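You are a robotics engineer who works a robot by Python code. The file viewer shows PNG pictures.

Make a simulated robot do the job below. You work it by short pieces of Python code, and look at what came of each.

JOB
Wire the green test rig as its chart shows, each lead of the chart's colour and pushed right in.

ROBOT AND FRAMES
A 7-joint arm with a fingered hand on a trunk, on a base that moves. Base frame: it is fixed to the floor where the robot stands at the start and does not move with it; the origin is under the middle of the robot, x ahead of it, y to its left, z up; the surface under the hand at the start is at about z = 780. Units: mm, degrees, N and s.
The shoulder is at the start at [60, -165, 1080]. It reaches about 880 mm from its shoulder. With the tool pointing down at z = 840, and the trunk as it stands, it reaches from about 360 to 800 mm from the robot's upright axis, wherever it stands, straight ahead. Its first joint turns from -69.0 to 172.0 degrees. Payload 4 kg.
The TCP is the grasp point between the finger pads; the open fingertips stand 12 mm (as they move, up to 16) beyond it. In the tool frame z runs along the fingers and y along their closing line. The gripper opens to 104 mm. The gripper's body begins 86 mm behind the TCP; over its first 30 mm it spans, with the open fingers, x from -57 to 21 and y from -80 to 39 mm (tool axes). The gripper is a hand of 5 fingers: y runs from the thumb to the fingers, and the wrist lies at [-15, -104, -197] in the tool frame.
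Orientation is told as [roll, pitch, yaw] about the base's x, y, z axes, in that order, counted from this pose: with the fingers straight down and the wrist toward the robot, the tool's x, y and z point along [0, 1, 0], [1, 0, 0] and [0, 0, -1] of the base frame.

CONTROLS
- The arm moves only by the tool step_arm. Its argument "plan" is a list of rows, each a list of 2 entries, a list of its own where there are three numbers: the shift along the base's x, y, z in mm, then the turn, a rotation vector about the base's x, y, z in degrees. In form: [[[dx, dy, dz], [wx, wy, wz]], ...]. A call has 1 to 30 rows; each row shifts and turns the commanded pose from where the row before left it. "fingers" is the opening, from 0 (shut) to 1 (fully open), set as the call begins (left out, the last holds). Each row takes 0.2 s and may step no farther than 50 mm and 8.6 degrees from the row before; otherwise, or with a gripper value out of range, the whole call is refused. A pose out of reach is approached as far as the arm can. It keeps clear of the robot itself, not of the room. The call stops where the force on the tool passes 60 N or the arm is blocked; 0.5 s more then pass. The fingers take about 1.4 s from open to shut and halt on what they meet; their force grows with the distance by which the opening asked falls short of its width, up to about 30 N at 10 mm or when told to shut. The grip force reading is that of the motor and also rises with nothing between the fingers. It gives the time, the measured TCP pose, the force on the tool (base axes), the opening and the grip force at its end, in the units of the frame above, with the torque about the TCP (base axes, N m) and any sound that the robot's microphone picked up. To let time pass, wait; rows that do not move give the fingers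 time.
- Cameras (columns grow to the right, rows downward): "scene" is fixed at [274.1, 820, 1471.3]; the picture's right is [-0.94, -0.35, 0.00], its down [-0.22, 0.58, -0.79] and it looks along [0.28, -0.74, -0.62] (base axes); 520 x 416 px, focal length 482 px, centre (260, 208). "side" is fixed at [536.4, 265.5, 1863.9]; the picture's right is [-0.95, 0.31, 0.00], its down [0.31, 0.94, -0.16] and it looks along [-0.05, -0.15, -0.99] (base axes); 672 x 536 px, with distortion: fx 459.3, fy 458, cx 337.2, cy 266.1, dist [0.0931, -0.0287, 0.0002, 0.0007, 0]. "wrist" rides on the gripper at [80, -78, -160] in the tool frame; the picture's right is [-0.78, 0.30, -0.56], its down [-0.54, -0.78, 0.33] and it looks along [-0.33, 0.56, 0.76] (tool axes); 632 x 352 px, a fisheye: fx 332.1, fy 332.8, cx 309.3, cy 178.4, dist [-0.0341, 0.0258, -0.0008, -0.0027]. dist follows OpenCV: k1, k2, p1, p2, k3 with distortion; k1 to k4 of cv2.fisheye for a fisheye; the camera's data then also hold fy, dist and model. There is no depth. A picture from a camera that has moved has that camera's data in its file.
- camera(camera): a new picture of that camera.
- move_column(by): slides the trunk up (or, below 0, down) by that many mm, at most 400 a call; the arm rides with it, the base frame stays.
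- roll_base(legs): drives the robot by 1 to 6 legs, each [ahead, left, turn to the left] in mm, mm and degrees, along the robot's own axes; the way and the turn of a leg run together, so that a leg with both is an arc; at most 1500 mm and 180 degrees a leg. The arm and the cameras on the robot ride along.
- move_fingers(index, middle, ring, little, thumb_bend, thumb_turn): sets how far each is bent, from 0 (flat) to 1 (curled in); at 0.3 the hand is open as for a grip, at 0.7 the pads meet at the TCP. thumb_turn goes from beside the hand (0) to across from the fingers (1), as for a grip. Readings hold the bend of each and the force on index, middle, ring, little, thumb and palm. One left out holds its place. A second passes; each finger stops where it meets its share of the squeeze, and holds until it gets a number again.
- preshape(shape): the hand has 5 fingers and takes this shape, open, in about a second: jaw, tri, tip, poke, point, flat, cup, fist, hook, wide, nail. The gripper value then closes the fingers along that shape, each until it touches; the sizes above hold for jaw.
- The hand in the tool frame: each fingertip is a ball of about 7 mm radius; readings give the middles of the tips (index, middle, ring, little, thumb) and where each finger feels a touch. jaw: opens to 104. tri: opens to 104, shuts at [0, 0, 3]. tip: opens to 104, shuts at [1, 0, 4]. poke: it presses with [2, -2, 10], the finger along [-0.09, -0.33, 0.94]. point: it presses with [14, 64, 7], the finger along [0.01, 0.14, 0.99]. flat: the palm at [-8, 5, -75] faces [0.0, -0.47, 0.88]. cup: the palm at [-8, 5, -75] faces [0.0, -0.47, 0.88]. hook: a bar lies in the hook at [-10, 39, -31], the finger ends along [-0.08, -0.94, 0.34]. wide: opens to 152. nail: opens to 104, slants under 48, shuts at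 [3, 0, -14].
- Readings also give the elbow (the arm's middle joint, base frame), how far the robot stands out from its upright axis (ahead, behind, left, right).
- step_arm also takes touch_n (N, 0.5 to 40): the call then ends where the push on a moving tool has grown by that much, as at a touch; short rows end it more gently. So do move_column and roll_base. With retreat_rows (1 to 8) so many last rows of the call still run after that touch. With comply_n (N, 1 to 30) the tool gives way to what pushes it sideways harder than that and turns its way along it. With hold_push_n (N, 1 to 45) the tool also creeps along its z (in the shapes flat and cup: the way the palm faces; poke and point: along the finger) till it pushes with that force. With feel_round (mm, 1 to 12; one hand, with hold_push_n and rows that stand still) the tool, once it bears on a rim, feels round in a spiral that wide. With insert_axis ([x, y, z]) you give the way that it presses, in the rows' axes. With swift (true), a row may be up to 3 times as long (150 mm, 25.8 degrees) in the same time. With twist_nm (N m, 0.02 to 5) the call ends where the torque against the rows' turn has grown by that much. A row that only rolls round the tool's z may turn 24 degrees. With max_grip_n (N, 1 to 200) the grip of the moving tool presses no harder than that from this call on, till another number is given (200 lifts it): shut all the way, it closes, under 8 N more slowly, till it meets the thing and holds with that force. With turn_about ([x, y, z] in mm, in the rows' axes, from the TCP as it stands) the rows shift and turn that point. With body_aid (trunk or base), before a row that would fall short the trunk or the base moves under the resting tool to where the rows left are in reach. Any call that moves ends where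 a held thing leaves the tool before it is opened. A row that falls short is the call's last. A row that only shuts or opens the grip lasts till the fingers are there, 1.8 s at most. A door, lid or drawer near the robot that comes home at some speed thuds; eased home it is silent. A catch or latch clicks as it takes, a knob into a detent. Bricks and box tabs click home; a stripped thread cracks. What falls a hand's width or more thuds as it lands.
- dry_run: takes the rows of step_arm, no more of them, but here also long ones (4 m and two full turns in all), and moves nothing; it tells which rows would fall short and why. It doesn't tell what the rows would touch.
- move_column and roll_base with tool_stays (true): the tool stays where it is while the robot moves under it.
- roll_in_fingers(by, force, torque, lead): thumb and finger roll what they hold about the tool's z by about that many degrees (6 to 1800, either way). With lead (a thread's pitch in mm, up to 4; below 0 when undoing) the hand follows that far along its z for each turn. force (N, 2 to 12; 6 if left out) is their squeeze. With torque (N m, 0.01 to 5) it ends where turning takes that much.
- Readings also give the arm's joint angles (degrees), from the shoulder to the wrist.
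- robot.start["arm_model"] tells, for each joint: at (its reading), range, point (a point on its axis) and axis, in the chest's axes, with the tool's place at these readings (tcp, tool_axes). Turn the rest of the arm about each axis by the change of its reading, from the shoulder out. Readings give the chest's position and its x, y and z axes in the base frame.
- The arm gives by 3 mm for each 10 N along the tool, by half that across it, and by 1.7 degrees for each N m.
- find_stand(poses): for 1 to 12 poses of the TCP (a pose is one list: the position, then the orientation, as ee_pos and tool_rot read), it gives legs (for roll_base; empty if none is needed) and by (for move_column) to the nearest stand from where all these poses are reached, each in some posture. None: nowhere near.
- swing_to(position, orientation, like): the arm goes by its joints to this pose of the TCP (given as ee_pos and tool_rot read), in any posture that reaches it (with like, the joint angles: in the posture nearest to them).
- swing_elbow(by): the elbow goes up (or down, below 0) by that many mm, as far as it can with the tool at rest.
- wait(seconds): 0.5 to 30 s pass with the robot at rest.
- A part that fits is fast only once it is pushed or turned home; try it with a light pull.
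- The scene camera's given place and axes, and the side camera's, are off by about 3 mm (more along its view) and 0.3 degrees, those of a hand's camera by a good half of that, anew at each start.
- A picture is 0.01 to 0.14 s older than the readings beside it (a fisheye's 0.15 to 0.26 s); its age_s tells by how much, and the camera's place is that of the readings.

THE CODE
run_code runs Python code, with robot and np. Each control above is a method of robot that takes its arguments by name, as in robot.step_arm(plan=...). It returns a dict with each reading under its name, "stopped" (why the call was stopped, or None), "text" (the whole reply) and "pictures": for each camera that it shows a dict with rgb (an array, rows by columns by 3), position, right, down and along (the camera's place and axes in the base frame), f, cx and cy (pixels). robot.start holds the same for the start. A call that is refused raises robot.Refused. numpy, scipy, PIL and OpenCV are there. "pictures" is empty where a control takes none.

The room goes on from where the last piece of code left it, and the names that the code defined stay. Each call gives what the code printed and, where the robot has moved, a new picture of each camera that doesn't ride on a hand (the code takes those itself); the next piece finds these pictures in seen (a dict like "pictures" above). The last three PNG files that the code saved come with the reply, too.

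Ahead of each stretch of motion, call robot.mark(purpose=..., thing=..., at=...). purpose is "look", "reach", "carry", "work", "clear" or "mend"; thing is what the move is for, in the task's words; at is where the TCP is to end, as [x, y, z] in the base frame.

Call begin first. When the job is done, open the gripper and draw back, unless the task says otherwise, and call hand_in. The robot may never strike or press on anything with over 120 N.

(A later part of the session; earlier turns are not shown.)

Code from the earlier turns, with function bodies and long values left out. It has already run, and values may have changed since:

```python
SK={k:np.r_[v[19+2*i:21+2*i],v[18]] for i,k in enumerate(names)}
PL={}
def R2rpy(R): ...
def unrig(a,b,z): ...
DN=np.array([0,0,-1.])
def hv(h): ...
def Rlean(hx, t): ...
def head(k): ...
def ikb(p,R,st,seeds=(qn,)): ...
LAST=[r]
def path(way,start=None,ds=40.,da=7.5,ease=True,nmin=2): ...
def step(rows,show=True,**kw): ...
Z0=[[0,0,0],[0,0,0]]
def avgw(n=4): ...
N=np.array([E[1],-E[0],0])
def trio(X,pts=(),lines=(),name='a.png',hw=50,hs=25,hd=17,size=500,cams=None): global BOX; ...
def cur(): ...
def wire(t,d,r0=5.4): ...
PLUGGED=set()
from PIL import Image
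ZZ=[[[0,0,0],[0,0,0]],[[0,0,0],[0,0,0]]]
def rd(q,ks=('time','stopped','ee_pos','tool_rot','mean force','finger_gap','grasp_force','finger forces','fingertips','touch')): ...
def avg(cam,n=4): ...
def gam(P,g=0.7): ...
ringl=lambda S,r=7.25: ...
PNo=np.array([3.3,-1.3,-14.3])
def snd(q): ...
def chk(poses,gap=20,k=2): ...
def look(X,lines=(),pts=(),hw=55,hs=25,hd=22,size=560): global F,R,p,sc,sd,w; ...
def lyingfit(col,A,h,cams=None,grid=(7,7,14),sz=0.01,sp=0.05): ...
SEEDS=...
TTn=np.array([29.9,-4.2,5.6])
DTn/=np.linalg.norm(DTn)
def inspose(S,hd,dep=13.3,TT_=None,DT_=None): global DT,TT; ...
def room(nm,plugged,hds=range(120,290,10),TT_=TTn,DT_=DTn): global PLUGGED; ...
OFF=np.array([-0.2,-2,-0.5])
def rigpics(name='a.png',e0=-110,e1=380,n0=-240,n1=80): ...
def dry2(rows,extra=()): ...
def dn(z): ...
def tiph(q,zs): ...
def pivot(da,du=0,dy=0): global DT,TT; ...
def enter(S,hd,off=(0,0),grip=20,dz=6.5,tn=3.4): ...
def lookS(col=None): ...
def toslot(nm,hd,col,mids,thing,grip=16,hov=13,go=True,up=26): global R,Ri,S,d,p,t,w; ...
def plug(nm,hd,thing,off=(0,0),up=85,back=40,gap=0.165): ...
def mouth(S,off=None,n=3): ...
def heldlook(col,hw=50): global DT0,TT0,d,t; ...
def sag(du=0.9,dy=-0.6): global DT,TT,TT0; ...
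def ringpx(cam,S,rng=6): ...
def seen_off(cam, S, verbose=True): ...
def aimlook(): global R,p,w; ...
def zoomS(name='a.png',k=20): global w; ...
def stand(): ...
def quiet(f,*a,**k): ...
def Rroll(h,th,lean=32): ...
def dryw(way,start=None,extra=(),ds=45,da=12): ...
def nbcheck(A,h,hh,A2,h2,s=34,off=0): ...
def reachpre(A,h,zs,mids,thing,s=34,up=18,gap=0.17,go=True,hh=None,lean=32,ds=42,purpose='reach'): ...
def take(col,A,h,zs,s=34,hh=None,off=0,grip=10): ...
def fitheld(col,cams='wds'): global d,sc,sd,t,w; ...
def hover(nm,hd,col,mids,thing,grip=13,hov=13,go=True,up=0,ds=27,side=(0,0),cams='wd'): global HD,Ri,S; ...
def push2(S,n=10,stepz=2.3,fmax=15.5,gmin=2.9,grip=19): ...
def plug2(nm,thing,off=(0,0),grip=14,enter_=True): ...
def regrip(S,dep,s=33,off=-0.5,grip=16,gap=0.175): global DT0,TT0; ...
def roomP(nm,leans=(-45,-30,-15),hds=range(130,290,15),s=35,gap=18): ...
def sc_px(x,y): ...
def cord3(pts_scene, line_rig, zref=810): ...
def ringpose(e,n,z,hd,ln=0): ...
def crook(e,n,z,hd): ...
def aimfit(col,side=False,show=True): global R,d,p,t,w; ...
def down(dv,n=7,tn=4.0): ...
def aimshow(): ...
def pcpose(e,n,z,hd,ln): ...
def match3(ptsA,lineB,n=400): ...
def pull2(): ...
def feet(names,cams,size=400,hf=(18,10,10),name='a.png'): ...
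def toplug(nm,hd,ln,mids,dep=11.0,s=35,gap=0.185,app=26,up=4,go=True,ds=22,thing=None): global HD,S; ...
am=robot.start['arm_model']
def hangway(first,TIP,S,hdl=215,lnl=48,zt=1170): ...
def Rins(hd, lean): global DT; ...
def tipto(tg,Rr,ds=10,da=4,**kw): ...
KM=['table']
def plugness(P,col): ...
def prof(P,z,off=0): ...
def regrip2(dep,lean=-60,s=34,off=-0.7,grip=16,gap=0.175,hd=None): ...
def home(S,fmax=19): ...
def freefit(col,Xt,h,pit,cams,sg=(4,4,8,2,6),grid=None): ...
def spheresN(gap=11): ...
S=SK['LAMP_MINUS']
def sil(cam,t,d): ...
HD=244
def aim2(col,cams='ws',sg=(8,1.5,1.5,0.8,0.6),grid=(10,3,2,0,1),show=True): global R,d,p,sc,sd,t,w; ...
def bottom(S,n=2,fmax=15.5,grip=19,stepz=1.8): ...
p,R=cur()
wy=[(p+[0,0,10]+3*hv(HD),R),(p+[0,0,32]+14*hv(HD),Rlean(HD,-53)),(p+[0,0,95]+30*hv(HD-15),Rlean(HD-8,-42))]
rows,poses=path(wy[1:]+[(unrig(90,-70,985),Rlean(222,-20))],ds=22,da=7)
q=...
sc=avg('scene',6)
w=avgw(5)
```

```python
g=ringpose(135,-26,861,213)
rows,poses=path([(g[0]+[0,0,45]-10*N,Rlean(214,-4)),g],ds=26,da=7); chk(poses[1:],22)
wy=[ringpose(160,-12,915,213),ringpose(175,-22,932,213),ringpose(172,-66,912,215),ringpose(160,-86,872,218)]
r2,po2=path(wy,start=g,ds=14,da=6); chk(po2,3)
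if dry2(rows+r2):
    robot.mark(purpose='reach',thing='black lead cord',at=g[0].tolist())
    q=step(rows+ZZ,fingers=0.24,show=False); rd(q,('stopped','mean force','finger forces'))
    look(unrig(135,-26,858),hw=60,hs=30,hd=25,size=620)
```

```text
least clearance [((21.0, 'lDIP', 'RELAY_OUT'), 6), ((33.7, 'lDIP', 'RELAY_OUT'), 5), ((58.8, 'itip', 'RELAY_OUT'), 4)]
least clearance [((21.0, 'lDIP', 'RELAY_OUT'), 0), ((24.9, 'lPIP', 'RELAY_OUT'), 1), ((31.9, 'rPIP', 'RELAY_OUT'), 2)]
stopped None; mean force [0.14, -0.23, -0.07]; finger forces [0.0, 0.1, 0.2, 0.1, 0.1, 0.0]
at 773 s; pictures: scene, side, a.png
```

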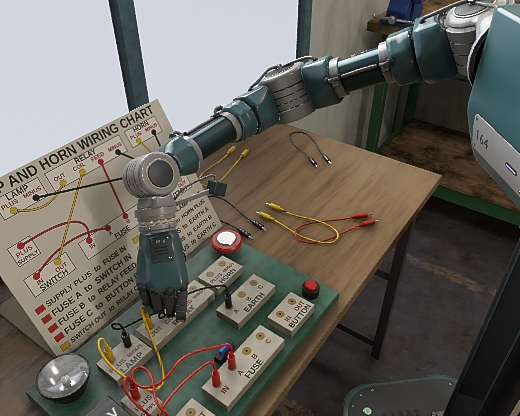

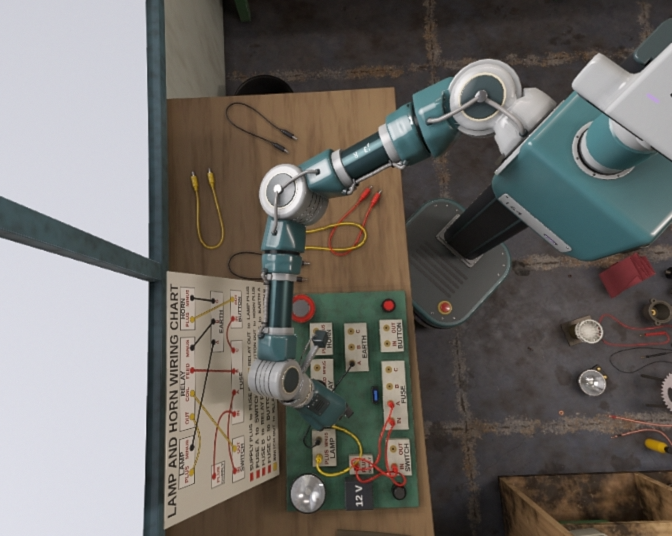

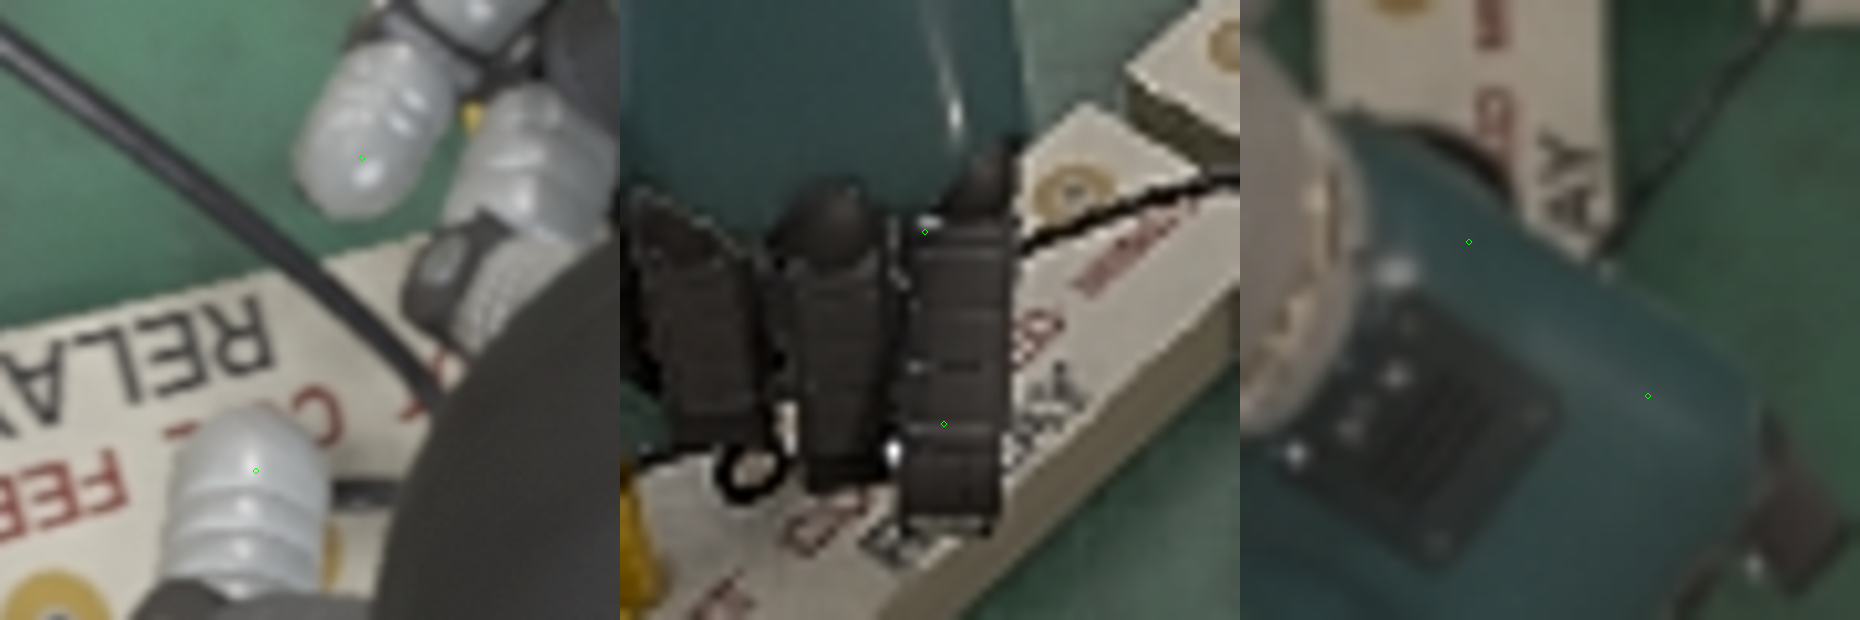

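```python
q=step([Z0]*3,fingers=0.0,max_grip_n=5,show=False); rd(q,('finger_gap','finger forces'))
robot.mark(purpose='carry',thing='black lead cord',at=wy[-1][0].tolist())
q=step(path(wy[:2],ds=12,da=6)[0],touch_n=4,show=False); rd(q,('stopped','wrist_force','finger_gap','ee_pos'))
rigpics('b.png'); Image.fromarray(gam(avgw(3),0.75)['rgb']).resize((1264,704),Image.LANCZOS).save('a.png')
```

```text
finger_gap 0.2; finger forces [0.0, 0.1, 0.0, 0.0, 0.1, 0.1]
stopped stopped in row 7: the force on the tool changed by as much as was asked; the commanded pose now lies on the row's line, as far along as the tool got; wrist_force [-0.9, -2.3, -1.8]; finger_gap 0.2; ee_pos [611.7, 398.8, 901.2]
at 779 s; pictures: scene, side, b.png, a.png
```

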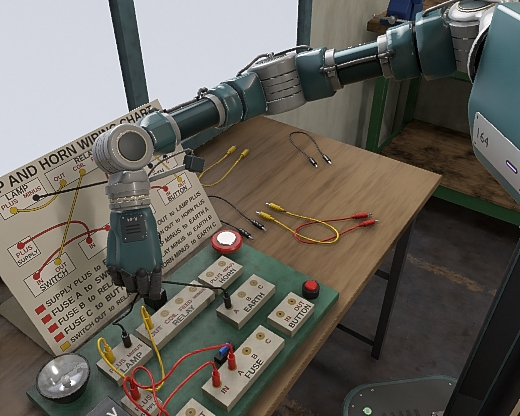

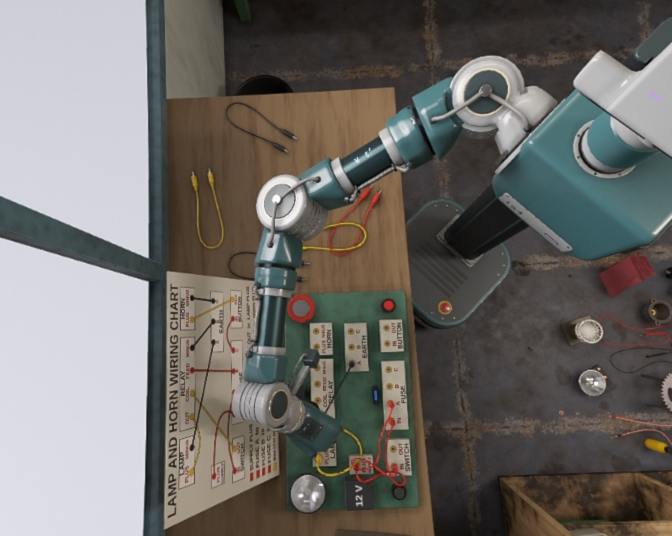

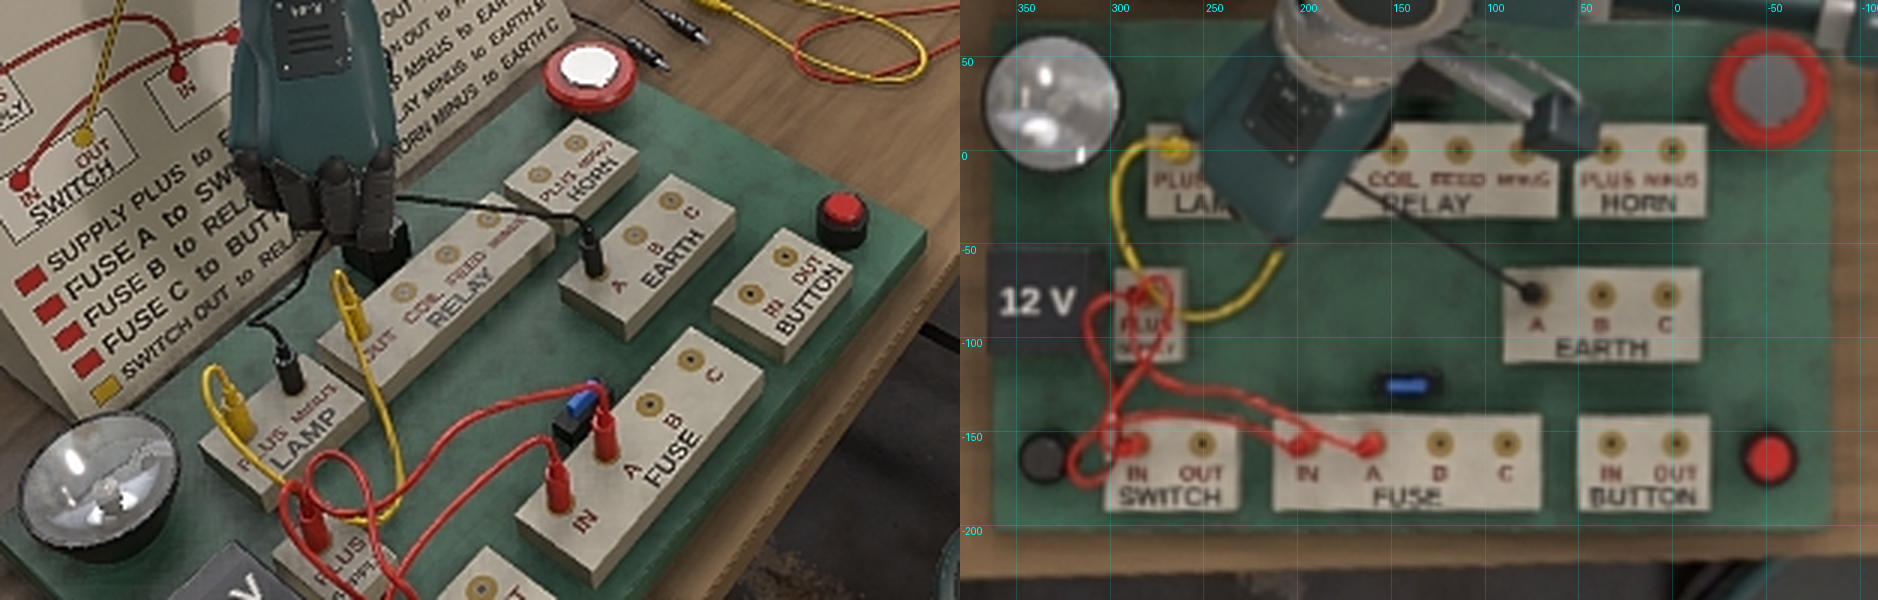

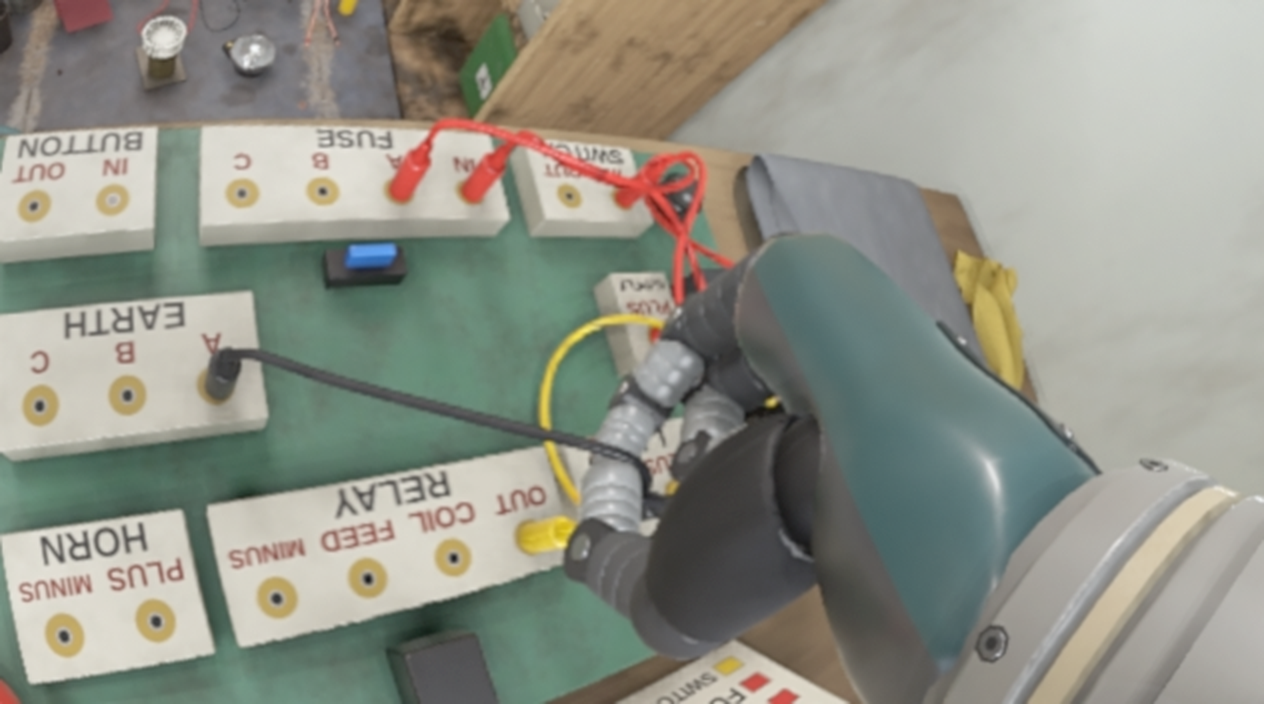

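```python
wy=[ringpose(166,-50,926,214),ringpose(168,-76,905,218),ringpose(166,-84,872,222)]
q=step(path(wy,ds=12,da=6)[0],touch_n=3.5,show=False); rd(q,('stopped','wrist_force','finger_gap','ee_pos'))
rigpics('b.png'); Image.fromarray(gam(avgw(3),0.75)['rgb']).resize((1264,704),Image.LANCZOS).save('a.png')
```

```text
stopped None; wrist_force [0.3, -0.9, -0.2]; finger_gap 0.2; ee_pos [544.5, 420.2, 856.2]
at 784 s; pictures: scene, side, b.png, a.png
```

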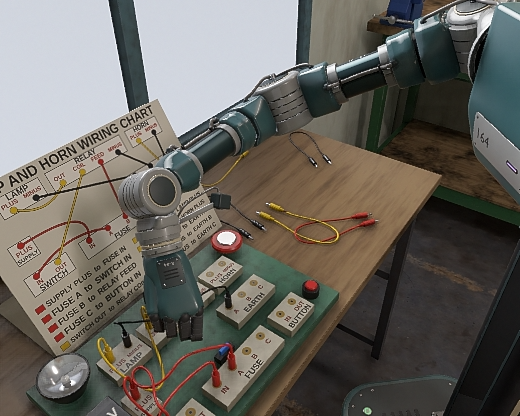

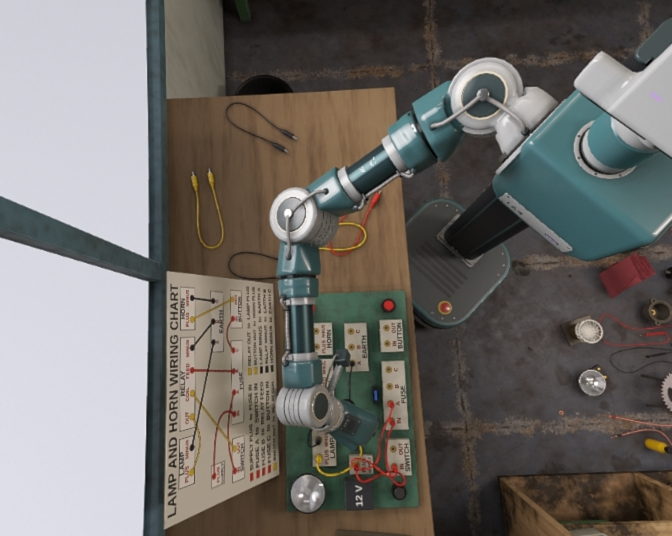

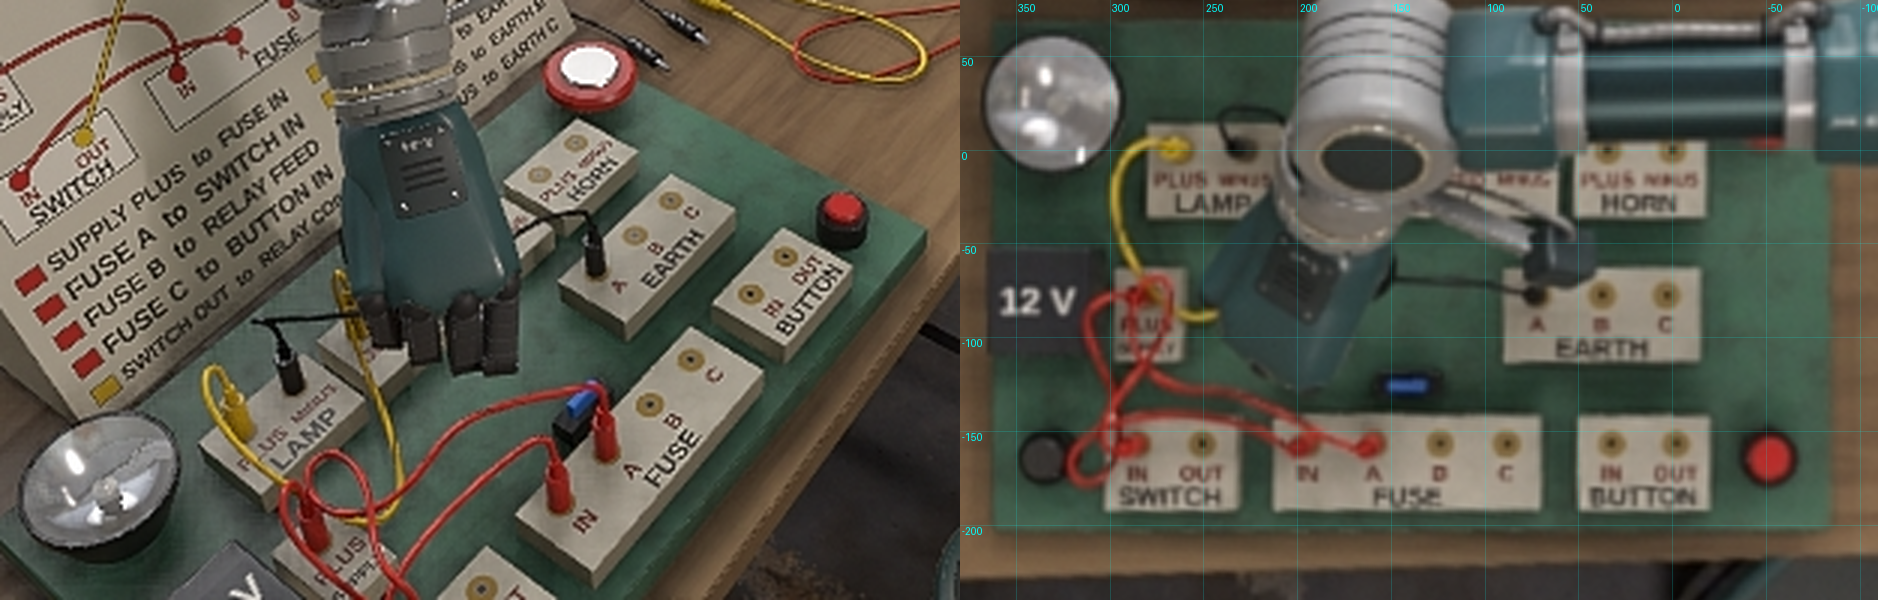

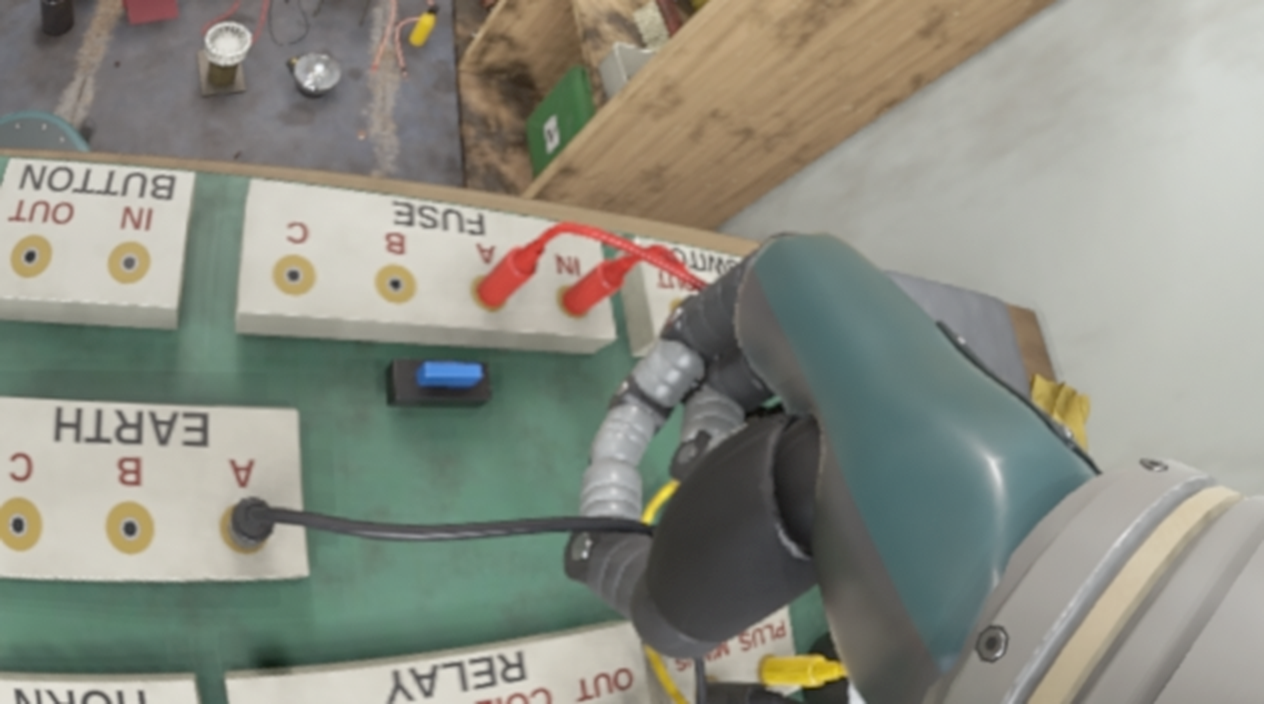

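```python
p,R=cur(); wy=[(p+12*hv(132)+[0,0,16],R),(p+10*hv(132)+[0,0,40],R),(unrig(110,-90,960),Rlean(222,3))]
robot.mark(purpose='clear',thing='black lead cord',at=wy[-1][0].tolist())
r1=path(wy[:1],ds=4,ease=False)[0]; r2=path(wy[1:],start=wy[0],ds=16)[0]
q=step(r1+r2+ZZ,fingers=0.72,show=False); rd(q,('stopped','mean force','finger forces'))
rigpics('b.png'); Image.fromarray(gam(avgw(3),0.75)['rgb']).resize((1264,704),Image.LANCZOS).save('a.png')
```

```text
stopped None; mean force [-0.3, -0.09, -0.07]; finger forces [0.0, 0.0, 0.1, 0.0, 0.0, 0.0]
at 788 s; pictures: scene, side, b.png, a.png
```

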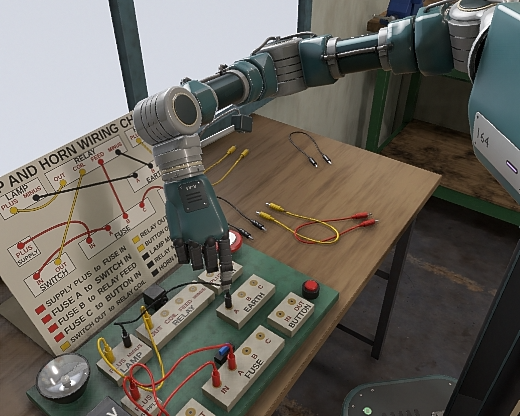

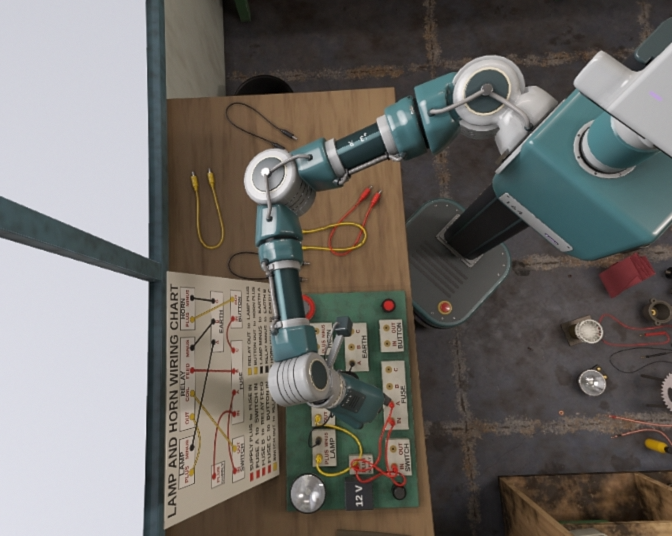

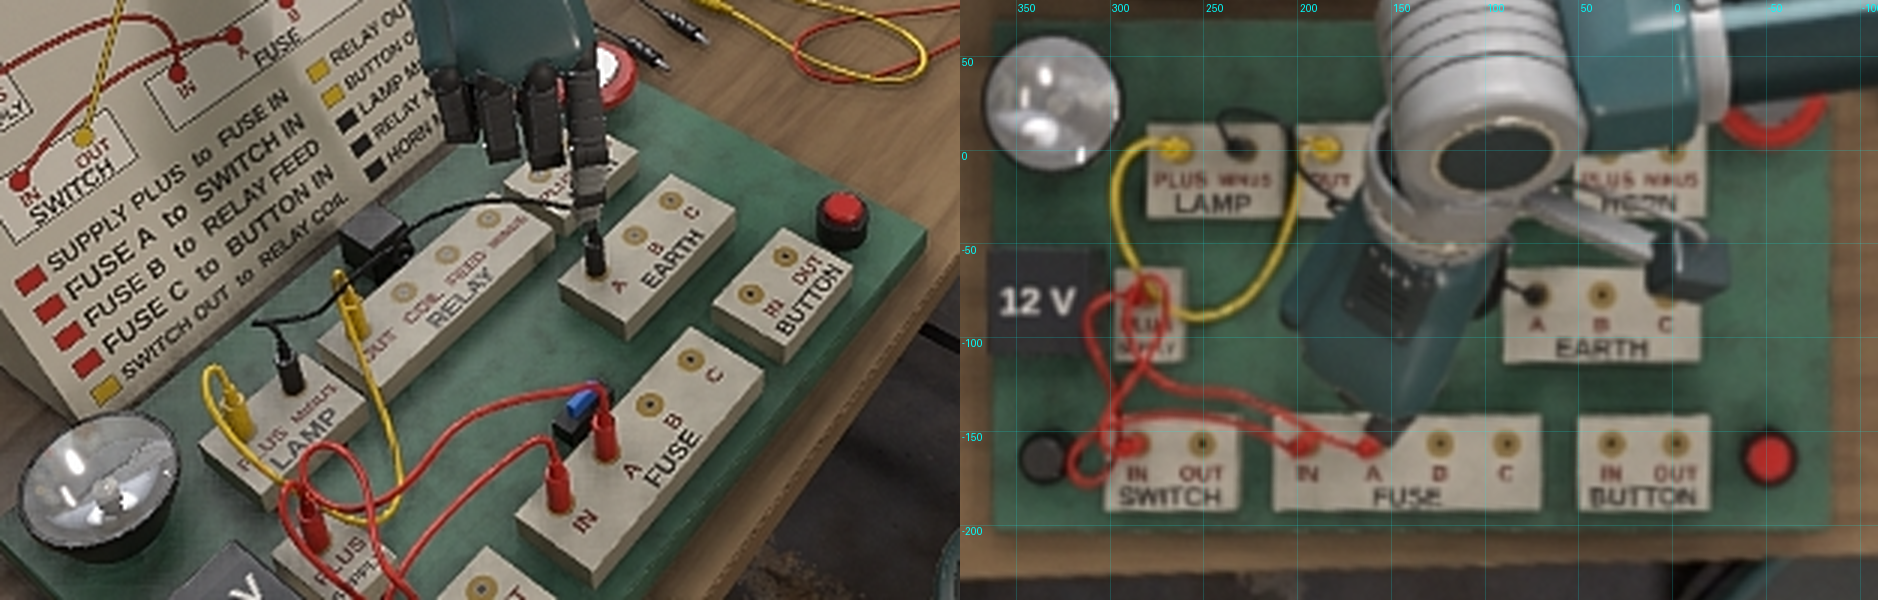

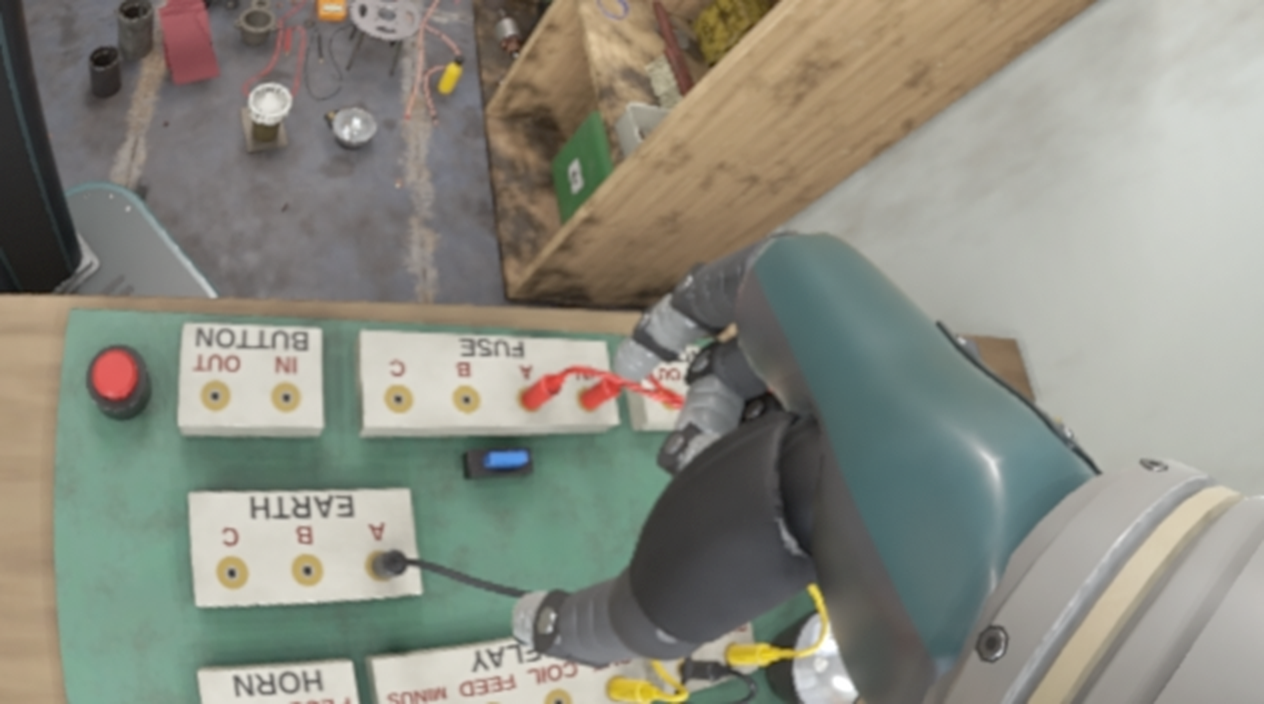

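```python
st=stand(); print(st,len(SEEDS))
rs=np.random.RandomState(1); RNG=np.array(am['range']); SE2=list(SEEDS)+[RNG[:,0]+rs.rand(7)*(RNG[:,1]-RNG[:,0]) for i in range(14)]
def pickpose(k,ln=32,dh=0,s=34):
    A=PL[k][0]+OFF; h=head(k); Rg=Rlean(h+dh,ln); return np.r_[(A-s*hv(h))[:2],788.5]-Rg@PNo,Rg
for k,ln,dh in (('Y1b',32,0),('Y1b',32,15),('Y1b',20,15),('Y1a',32,15),('Y3a',32,0),('Y3b',32,0),('Y3a',32,15),('Y3b',32,15)):
    pp,Rg=pickpose(k,ln,dh); q_,m=ikb(pp,Rg,st,SE2); print(k,ln,dh,'%.0f'%m,np.round(q_))
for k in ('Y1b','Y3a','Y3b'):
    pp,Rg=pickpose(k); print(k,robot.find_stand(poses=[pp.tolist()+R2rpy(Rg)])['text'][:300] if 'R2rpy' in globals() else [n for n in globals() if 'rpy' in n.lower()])
```

```text
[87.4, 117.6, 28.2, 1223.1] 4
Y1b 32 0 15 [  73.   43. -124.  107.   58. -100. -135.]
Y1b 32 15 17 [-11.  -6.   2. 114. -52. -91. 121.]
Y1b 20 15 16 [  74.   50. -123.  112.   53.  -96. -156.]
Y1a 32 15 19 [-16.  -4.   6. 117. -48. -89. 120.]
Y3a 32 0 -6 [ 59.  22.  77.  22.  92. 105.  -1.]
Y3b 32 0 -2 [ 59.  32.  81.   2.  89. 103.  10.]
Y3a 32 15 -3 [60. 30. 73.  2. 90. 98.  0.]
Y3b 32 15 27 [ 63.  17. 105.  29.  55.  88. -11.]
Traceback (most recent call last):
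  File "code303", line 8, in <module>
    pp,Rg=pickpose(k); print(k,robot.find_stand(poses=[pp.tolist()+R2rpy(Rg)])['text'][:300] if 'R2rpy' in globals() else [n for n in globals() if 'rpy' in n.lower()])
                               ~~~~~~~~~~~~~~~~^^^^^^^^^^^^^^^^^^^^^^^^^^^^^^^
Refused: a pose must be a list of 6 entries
at 788 s; pictures: none, as the robot has not moved
```

```python
print(LAST[0]['joint angles'])
for r_ in room('RELAY_COIL',PLUGGED,hds=range(100,215,5)): print(r_,end=' ')
print()
sd=avg('side',6); sc=avg('scene',6)
A,h=lyingfit('Y',PL['Y1b'][0]+OFF,head('Y1b'),[sd,sc],grid=None); print(A,h, PL['Y1b'][0]+OFF)
A=PL['Y1b'][0]+OFF; h=head('Y1b')%360
hh=3; Rg=Rlean(hh,29); G=A-(34+12)*hv(h); pg=np.r_[G[:2],780+8.5+20]-Rg@PNo
wyA=[(unrig(20,-110,965),Rlean(150,-5)),(unrig(-90,-60,935),Rlean(72,5)),(pg+[0,0,55],Rlean(12,24)),(pg,Rg)]
rows,poses=path(wyA,ds=40,da=7.6); print(len(rows)); chk(poses[1:],19); print('there',dry2(rows,dn(20)))
S=SK['RELAY_COIL']; TT,DT=TTn.copy(),DTn.copy(); ph,Ri=inspose(S,115,-13)
wyB=[(pg+[0,0,40],Rlean(5,25)),(unrig(-120,-60,900),Rlean(35,5)),(unrig(10,-160,925),Rlean(70,-20)),(unrig(120,-120,965),Rlean(100,-42)),(ph+[0,0,50],Ri),(ph-[0,0,26],Ri)]
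ok,dd,n_=dryw(wyA+wyB); print(ok,dd['text'][:600])
for x in wyA+wyB: print('%.0f'%ikb(x[0],x[1],stand(),[np.array([-11,-6,2,114,-52,-91,121.]),np.array([38,-12,-70,70,-27,-104,30.])])[1],end=' ')
```

```text
[68.5, 31.4, -69.9, 89.9, 101.3, -76.4, -50.5]
(100, -16.6, -16.6, 'cam/SWITCH_IN') (105, -4.5, -4.5, 'cam/SWITCH_IN') (110, 2.6, 2.6, 'mDIP/RELAY_OUT') (115, 2.3, 2.3, 'mDIP/RELAY_OUT') (120, 0.9, 2.4, 'iPIP/RELAY_OUT') (125, -1.6, 0.1, 'iPIP/RELAY_OUT') (130, -3.7, -2.6, 'iPIP/RELAY_OUT') (135, -5.1, -5.1, 'mPIP/RELAY_OUT') (140, -7.0, -7.3, 'mPIP/RELAY_OUT') (145, -8.3, -10.2, 'iDIP/RELAY_OUT') (150, -8.7, -12.5, 'iDIP/RELAY_OUT') (155, -7.8, -11.1, 'iDIP/RELAY_OUT') (160, -5.9, -8.4, 'iDIP/RELAY_OUT') (165, -3.6, -5.5, 'iDIP/RELAY_OUT') (170, -1.1, -2.5, 'iDIP/RELAY_OUT') (175, 1.4, 0.4, 'iDIP/RELAY_OUT') (180, 4.0, 3.2, 'iDIP/RELAY_OUT') (185, 4.4, 4.4, 'cam/BUTTON') (190, 7.1, 7.1, 'cam/EARTH') (195, 4.1, 4.1, 'cam/EARTH') (200, 4.8, 4.8, 'cam/EARTH') (205, 7.3, 5.1, 'tIP/relaycube') (210, 5.3, 3.1, 'tIP/relaycube') 
edges [8, 31] rms 0.35 x [ 0.01  2.18 -1.72  0.    0.  ] sd [1.08 0.57 2.   0.01 0.05] bias [-0.58 -0.17]
[589.05  18.33 785.5 ] -18.471538442253266 [589.92  21.2  785.5 ]
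30
least clearance [((20.7, 'itip', 'table'), 29), ((37.6, 'itip', 'table'), 28), ((73.0, 'itip', 'table'), 27)]
there True
False would fall short: row 15, 16, 17, 18, 19, 20 (row 15: the arm would meet the robot's body; short by 72.0 mm and 18.0 degrees; another posture of the arm reaches the last pose; with body_aid the robot looks for a place from which the rows are in reach)
fingertips at the last pose, as now bent (base frame): [[668.0, 379.0, 835.0], [608.0, 396.0, 866.0], [604.0, 392.0, 885.0], [603.0, 392.0, 898.0], [586.0, 345.0, 831.0]]
9 2 15 16 14 4 -6 -4 11 14
at 788 s; pictures: scene, side
```

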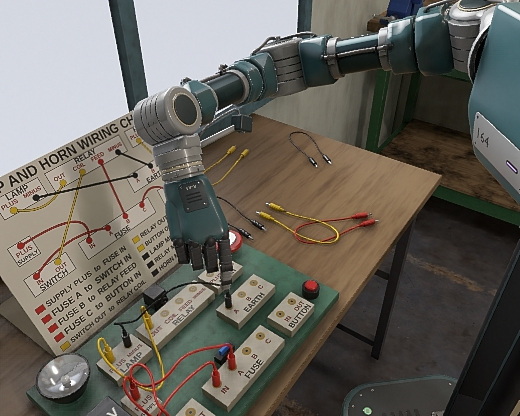

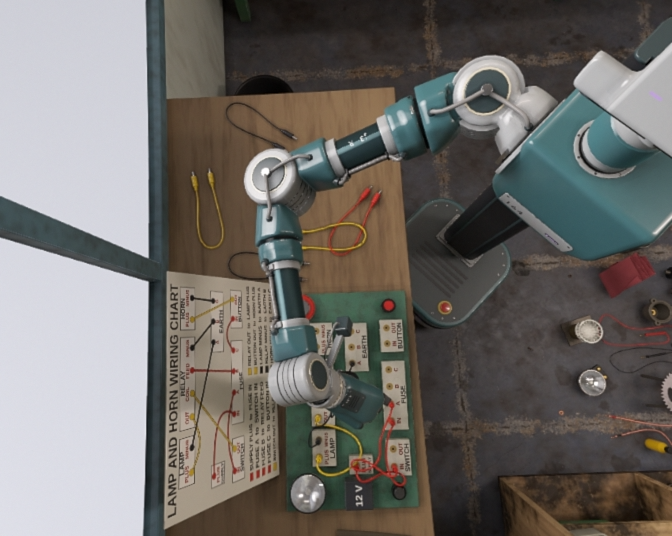

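```python
ph,Ri=inspose(S,113,-13)
for hd3,hd4 in ((115,125),(130,130)):
    wyB=[(pg+[0,0,40],Rlean(5,25)),(unrig(-150,-30,895),Rlean(50,12)),(unrig(-70,-110,915),Rlean(hd3-20,2)),(unrig(20,-170,925),Rlean(hd3,-12)),(unrig(120,-120,965),Rlean(hd4,-35)),(ph+[0,0,60],Rlean(117,-52)),(ph-[0,0,26],Ri)]
    ok,dd,n_=dryw(wyA+wyB); print(ok,dd['text'][:300])
    print([round(ikb(x[0],x[1],stand(),[np.array([-11,-6,2,114,-52,-91,121.]),np.array([38,-12,-70,70,-27,-104,30.]),np.array(LAST[0]['joint angles'])])[1]) for x in wyB])
```

```text
False would fall short: row 15, 16, 17, 19 (row 15: joint 4 at its end (1 is at the shoulder); short by 12.0 mm and 5.0 degrees; another posture of the arm reaches the last pose; with body_aid the robot looks for a place from which the rows are in reach)
fingertips at the last pose, as now bent (base fram
[14, 2, 0, 12, 15, 14, 13]
False would fall short: row 15, 16, 17, 18 (row 15: joint 4 at its end (1 is at the shoulder); short by 12.0 mm and 7.0 degrees; another posture of the arm reaches the last pose; with body_aid the robot looks for a place from which the rows are in reach)
fingertips at the last pose, as now bent (base fram
[14, 2, -2, 9, 15, 14, 13]
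at 788 s; pictures: scene, side
```

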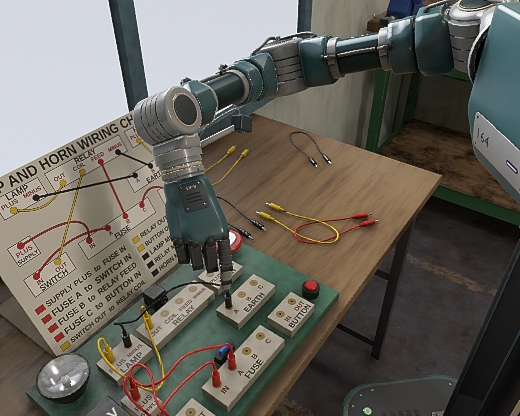

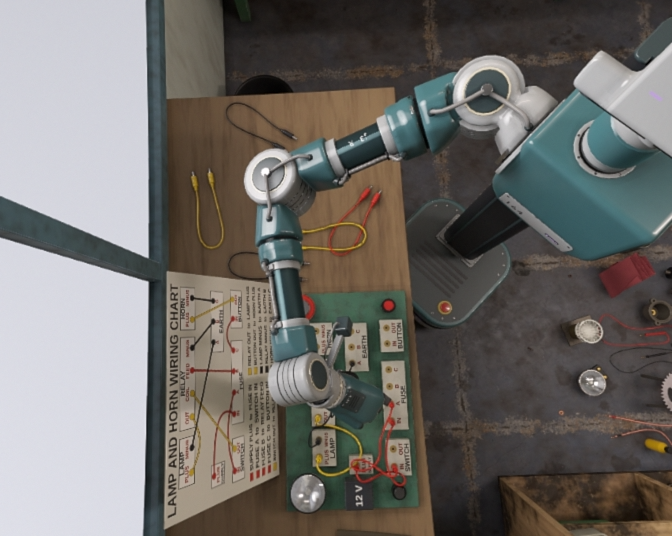

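```python
for w2,w3,w4 in (((-175,25,862,50,8),(-110,-15,885,105,5),(-30,-120,910,128,-2)),((-170,10,860,50,0),(-105,-35,880,110,5),(-30,-130,905,130,0))):
    wyB=[(pg+[0,0,28],Rlean(8,24))]+[(unrig(*x[:3]),Rlean(*x[3:])) for x in (w2,w3,w4)]+[(unrig(35,-175,925),Rlean(128,-14)),(unrig(120,-120,965),Rlean(125,-35)),(ph+[0,0,60],Rlean(117,-52)),(ph-[0,0,26],Ri)]
    ok,dd,n_=dryw(wyA+wyB); print(ok,dd['text'][:200])
    print([round(ikb(x[0],x[1],stand(),[np.array([-11,-6,2,114,-52,-91,121.]),np.array([38,-12,-70,70,-27,-104,30.]),np.array(LAST[0]['joint angles'])])[1]) for x in wyB])
    if ok: break
```

```text
True every row is in reach
fingertips at the last pose, as now bent (base frame): [[668.0, 378.0, 835.0], [609.0, 397.0, 867.0], [605.0, 393.0, 885.0], [603.0, 392.0, 898.0], [585.0, 346.0, 831.0]]
[15, 11, 6, 3, 13, 15, 14, 13]
at 788 s; pictures: scene, side
```

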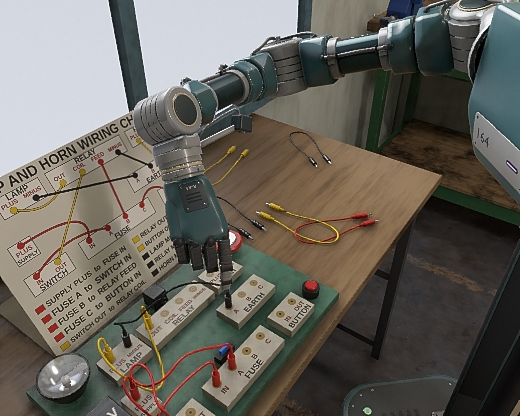

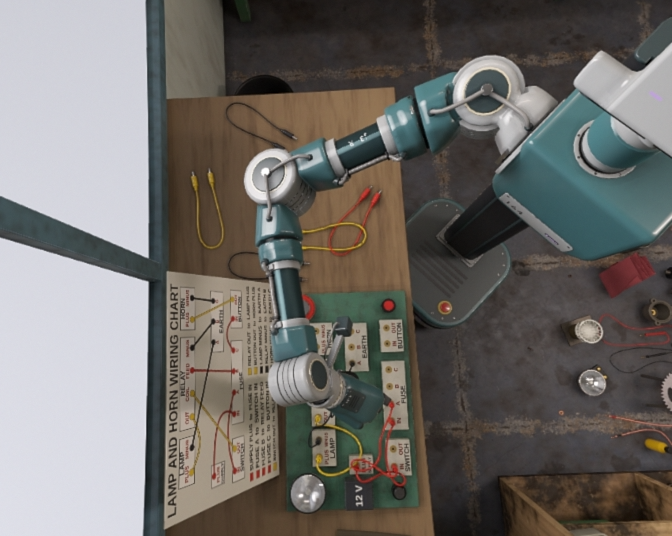

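```python
q_,m=ikb(pg-[0,0,20],Rg,stand(),[np.array([-11,-6,2,114,-52,-91,121.])]); print(q_,m)
print(robot.dry_run(plan=rows)['text'])
```

```text
[-13.66  -6.21   1.99 116.34 -50.04 -90.21 115.27] 16.79273347407336
every row is in reach
fingertips at the last pose, as now bent (base frame): [[554.0, -11.0, 791.0], [520.0, 34.0, 831.0], [501.0, 37.0, 830.0], [488.0, 37.0, 831.0], [549.0, 77.0, 792.0]]
at 788 s; pictures: scene, side
```

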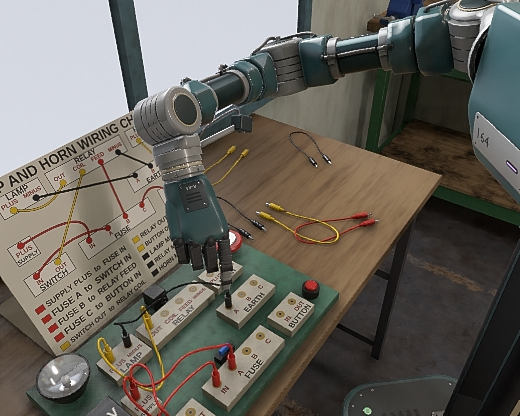

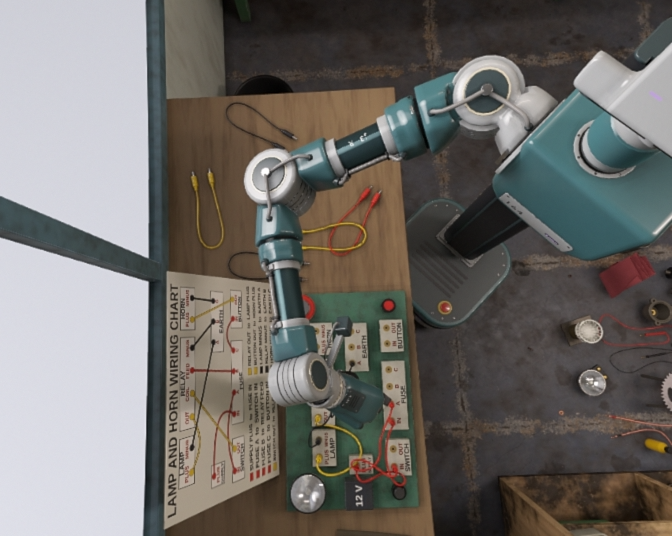

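```python
robot.mark(purpose='reach',thing='yellow lead',at=(pg+12*hv(h)-[0,0,20]).tolist())
q=step(rows+ZZ,fingers=0.185,show=False); rd(q,('time','stopped','ee_pos','tool_rot','mean force','finger_gap','joint angles','elbow'))
w=avgw(5); A,h=lyingfit('Y',A,h,[w],grid=(5,5,6)); print(A,h)
KM[0]='table'; A2,h2=lyingfit('K',PL['K1a'][0]+OFF,head('K1a'),[w],grid=(5,5,6)); print(A2,h2)
look(A-30*hv(h),lines=wire(A,hv(h),6)+wire(A2,hv(h2),6),hw=95,hs=40,hd=30,size=620)
```

```text
time 795.6; stopped None; ee_pos [548.4, 32.9, 793.9]; tool_rot [29.0, -0.1, -86.8]; mean force [-0.12, -0.12, -0.06]; finger_gap 19.9; joint angles [-13.6, -1.2, -1.8, 120.1, -47.5, -96.6, 115.9]; elbow [161.8, -17.9, 886.6]
edges [23] rms 0.24 x [ 0.13 -0.06  1.31  0.   -0.  ] sd [0.14 0.07 0.57 0.01 0.05] bias [-0.07]
[590.23  21.81 785.5 ] 344.55575403211725
edges [8] rms 0.30 x [-0.05  1.36 -0.71 -0.    0.  ] sd [0.33 0.12 1.04 0.01 0.05] bias [0.73]
[545.75  74.79 785.5 ] 155.3060263069585
at 796 s; pictures: scene, side, a.png
```

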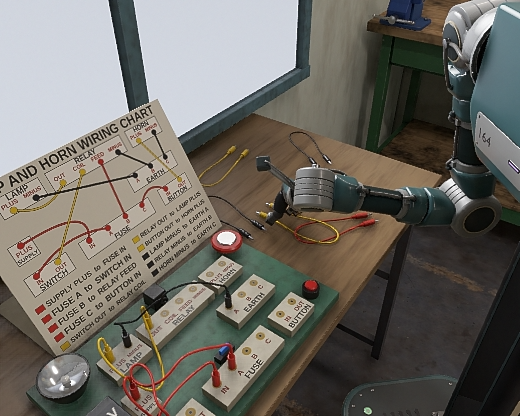

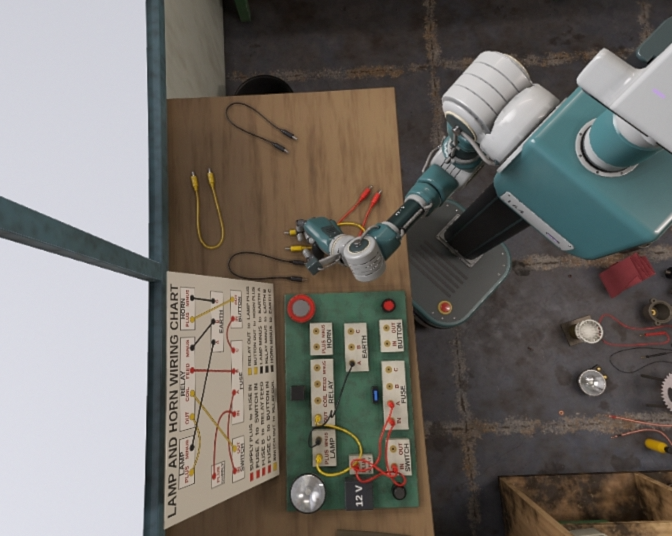

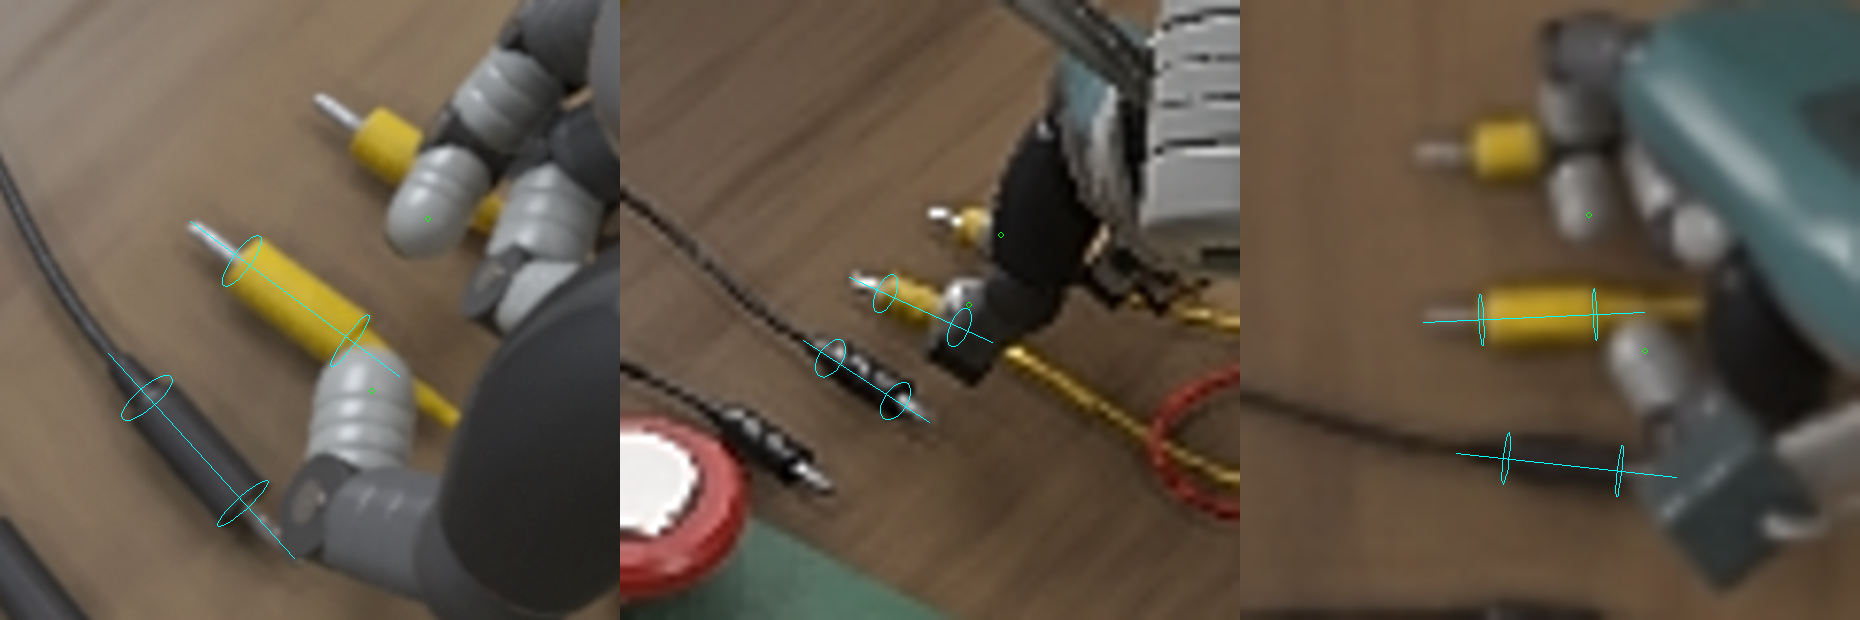

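```python
hh=3; Rg=Rlean(hh,29)
G1=A-46*hv(h)+1.0*hv(h+90); G2=A-34.5*hv(h)+0.5*hv(h+90)
p1=np.r_[G1[:2],780+10.0]-Rg@PNo; p2=np.r_[G2[:2],780+9.3]-Rg@PNo
q=step(path([(p1,Rg)],ds=4.5,ease=False)[0],touch_n=3.2,show=False); print(q['stopped'] is not None,tiph(q,780),q['finger forces'],q.get('touch'))
q=step(path([(p2,Rg)],ds=3,ease=False)[0]+[Z0],show=False); print(tiph(q,780),q['wrist_force'],q['finger forces'],q.get('touch'))
w=avgw(4); A,h=lyingfit('Y',A,h,[w],grid=(5,4,8)); p,R=cur(); X=p+R@PNo-A; print(A,h,'s %.1f side %.1f'%(-X@hv(h),X@hv(h+90)))
look(A-30*hv(h),lines=wire(A,hv(h),6),hw=80,hs=40,hd=30,size=620)
```

```text
True [12.7, 12.3] [0.0, 0.0, 0.1, 0.0, 0.0, 0.0] None
[10.6, 10.2] [-0.3, 0.0, -0.5] [0.0, 0.0, 0.0, 0.0, 0.1, 0.0] None
edges [26] rms 0.63 x [ 0.47  0.35  0.32  0.   -0.  ] sd [0.13 0.07 0.37 0.01 0.05] bias [-0.13]
[590.62  21.49 785.5 ] 344.8726326895872 s 34.7 side -0.0
at 799 s; pictures: scene, side, a.png
```

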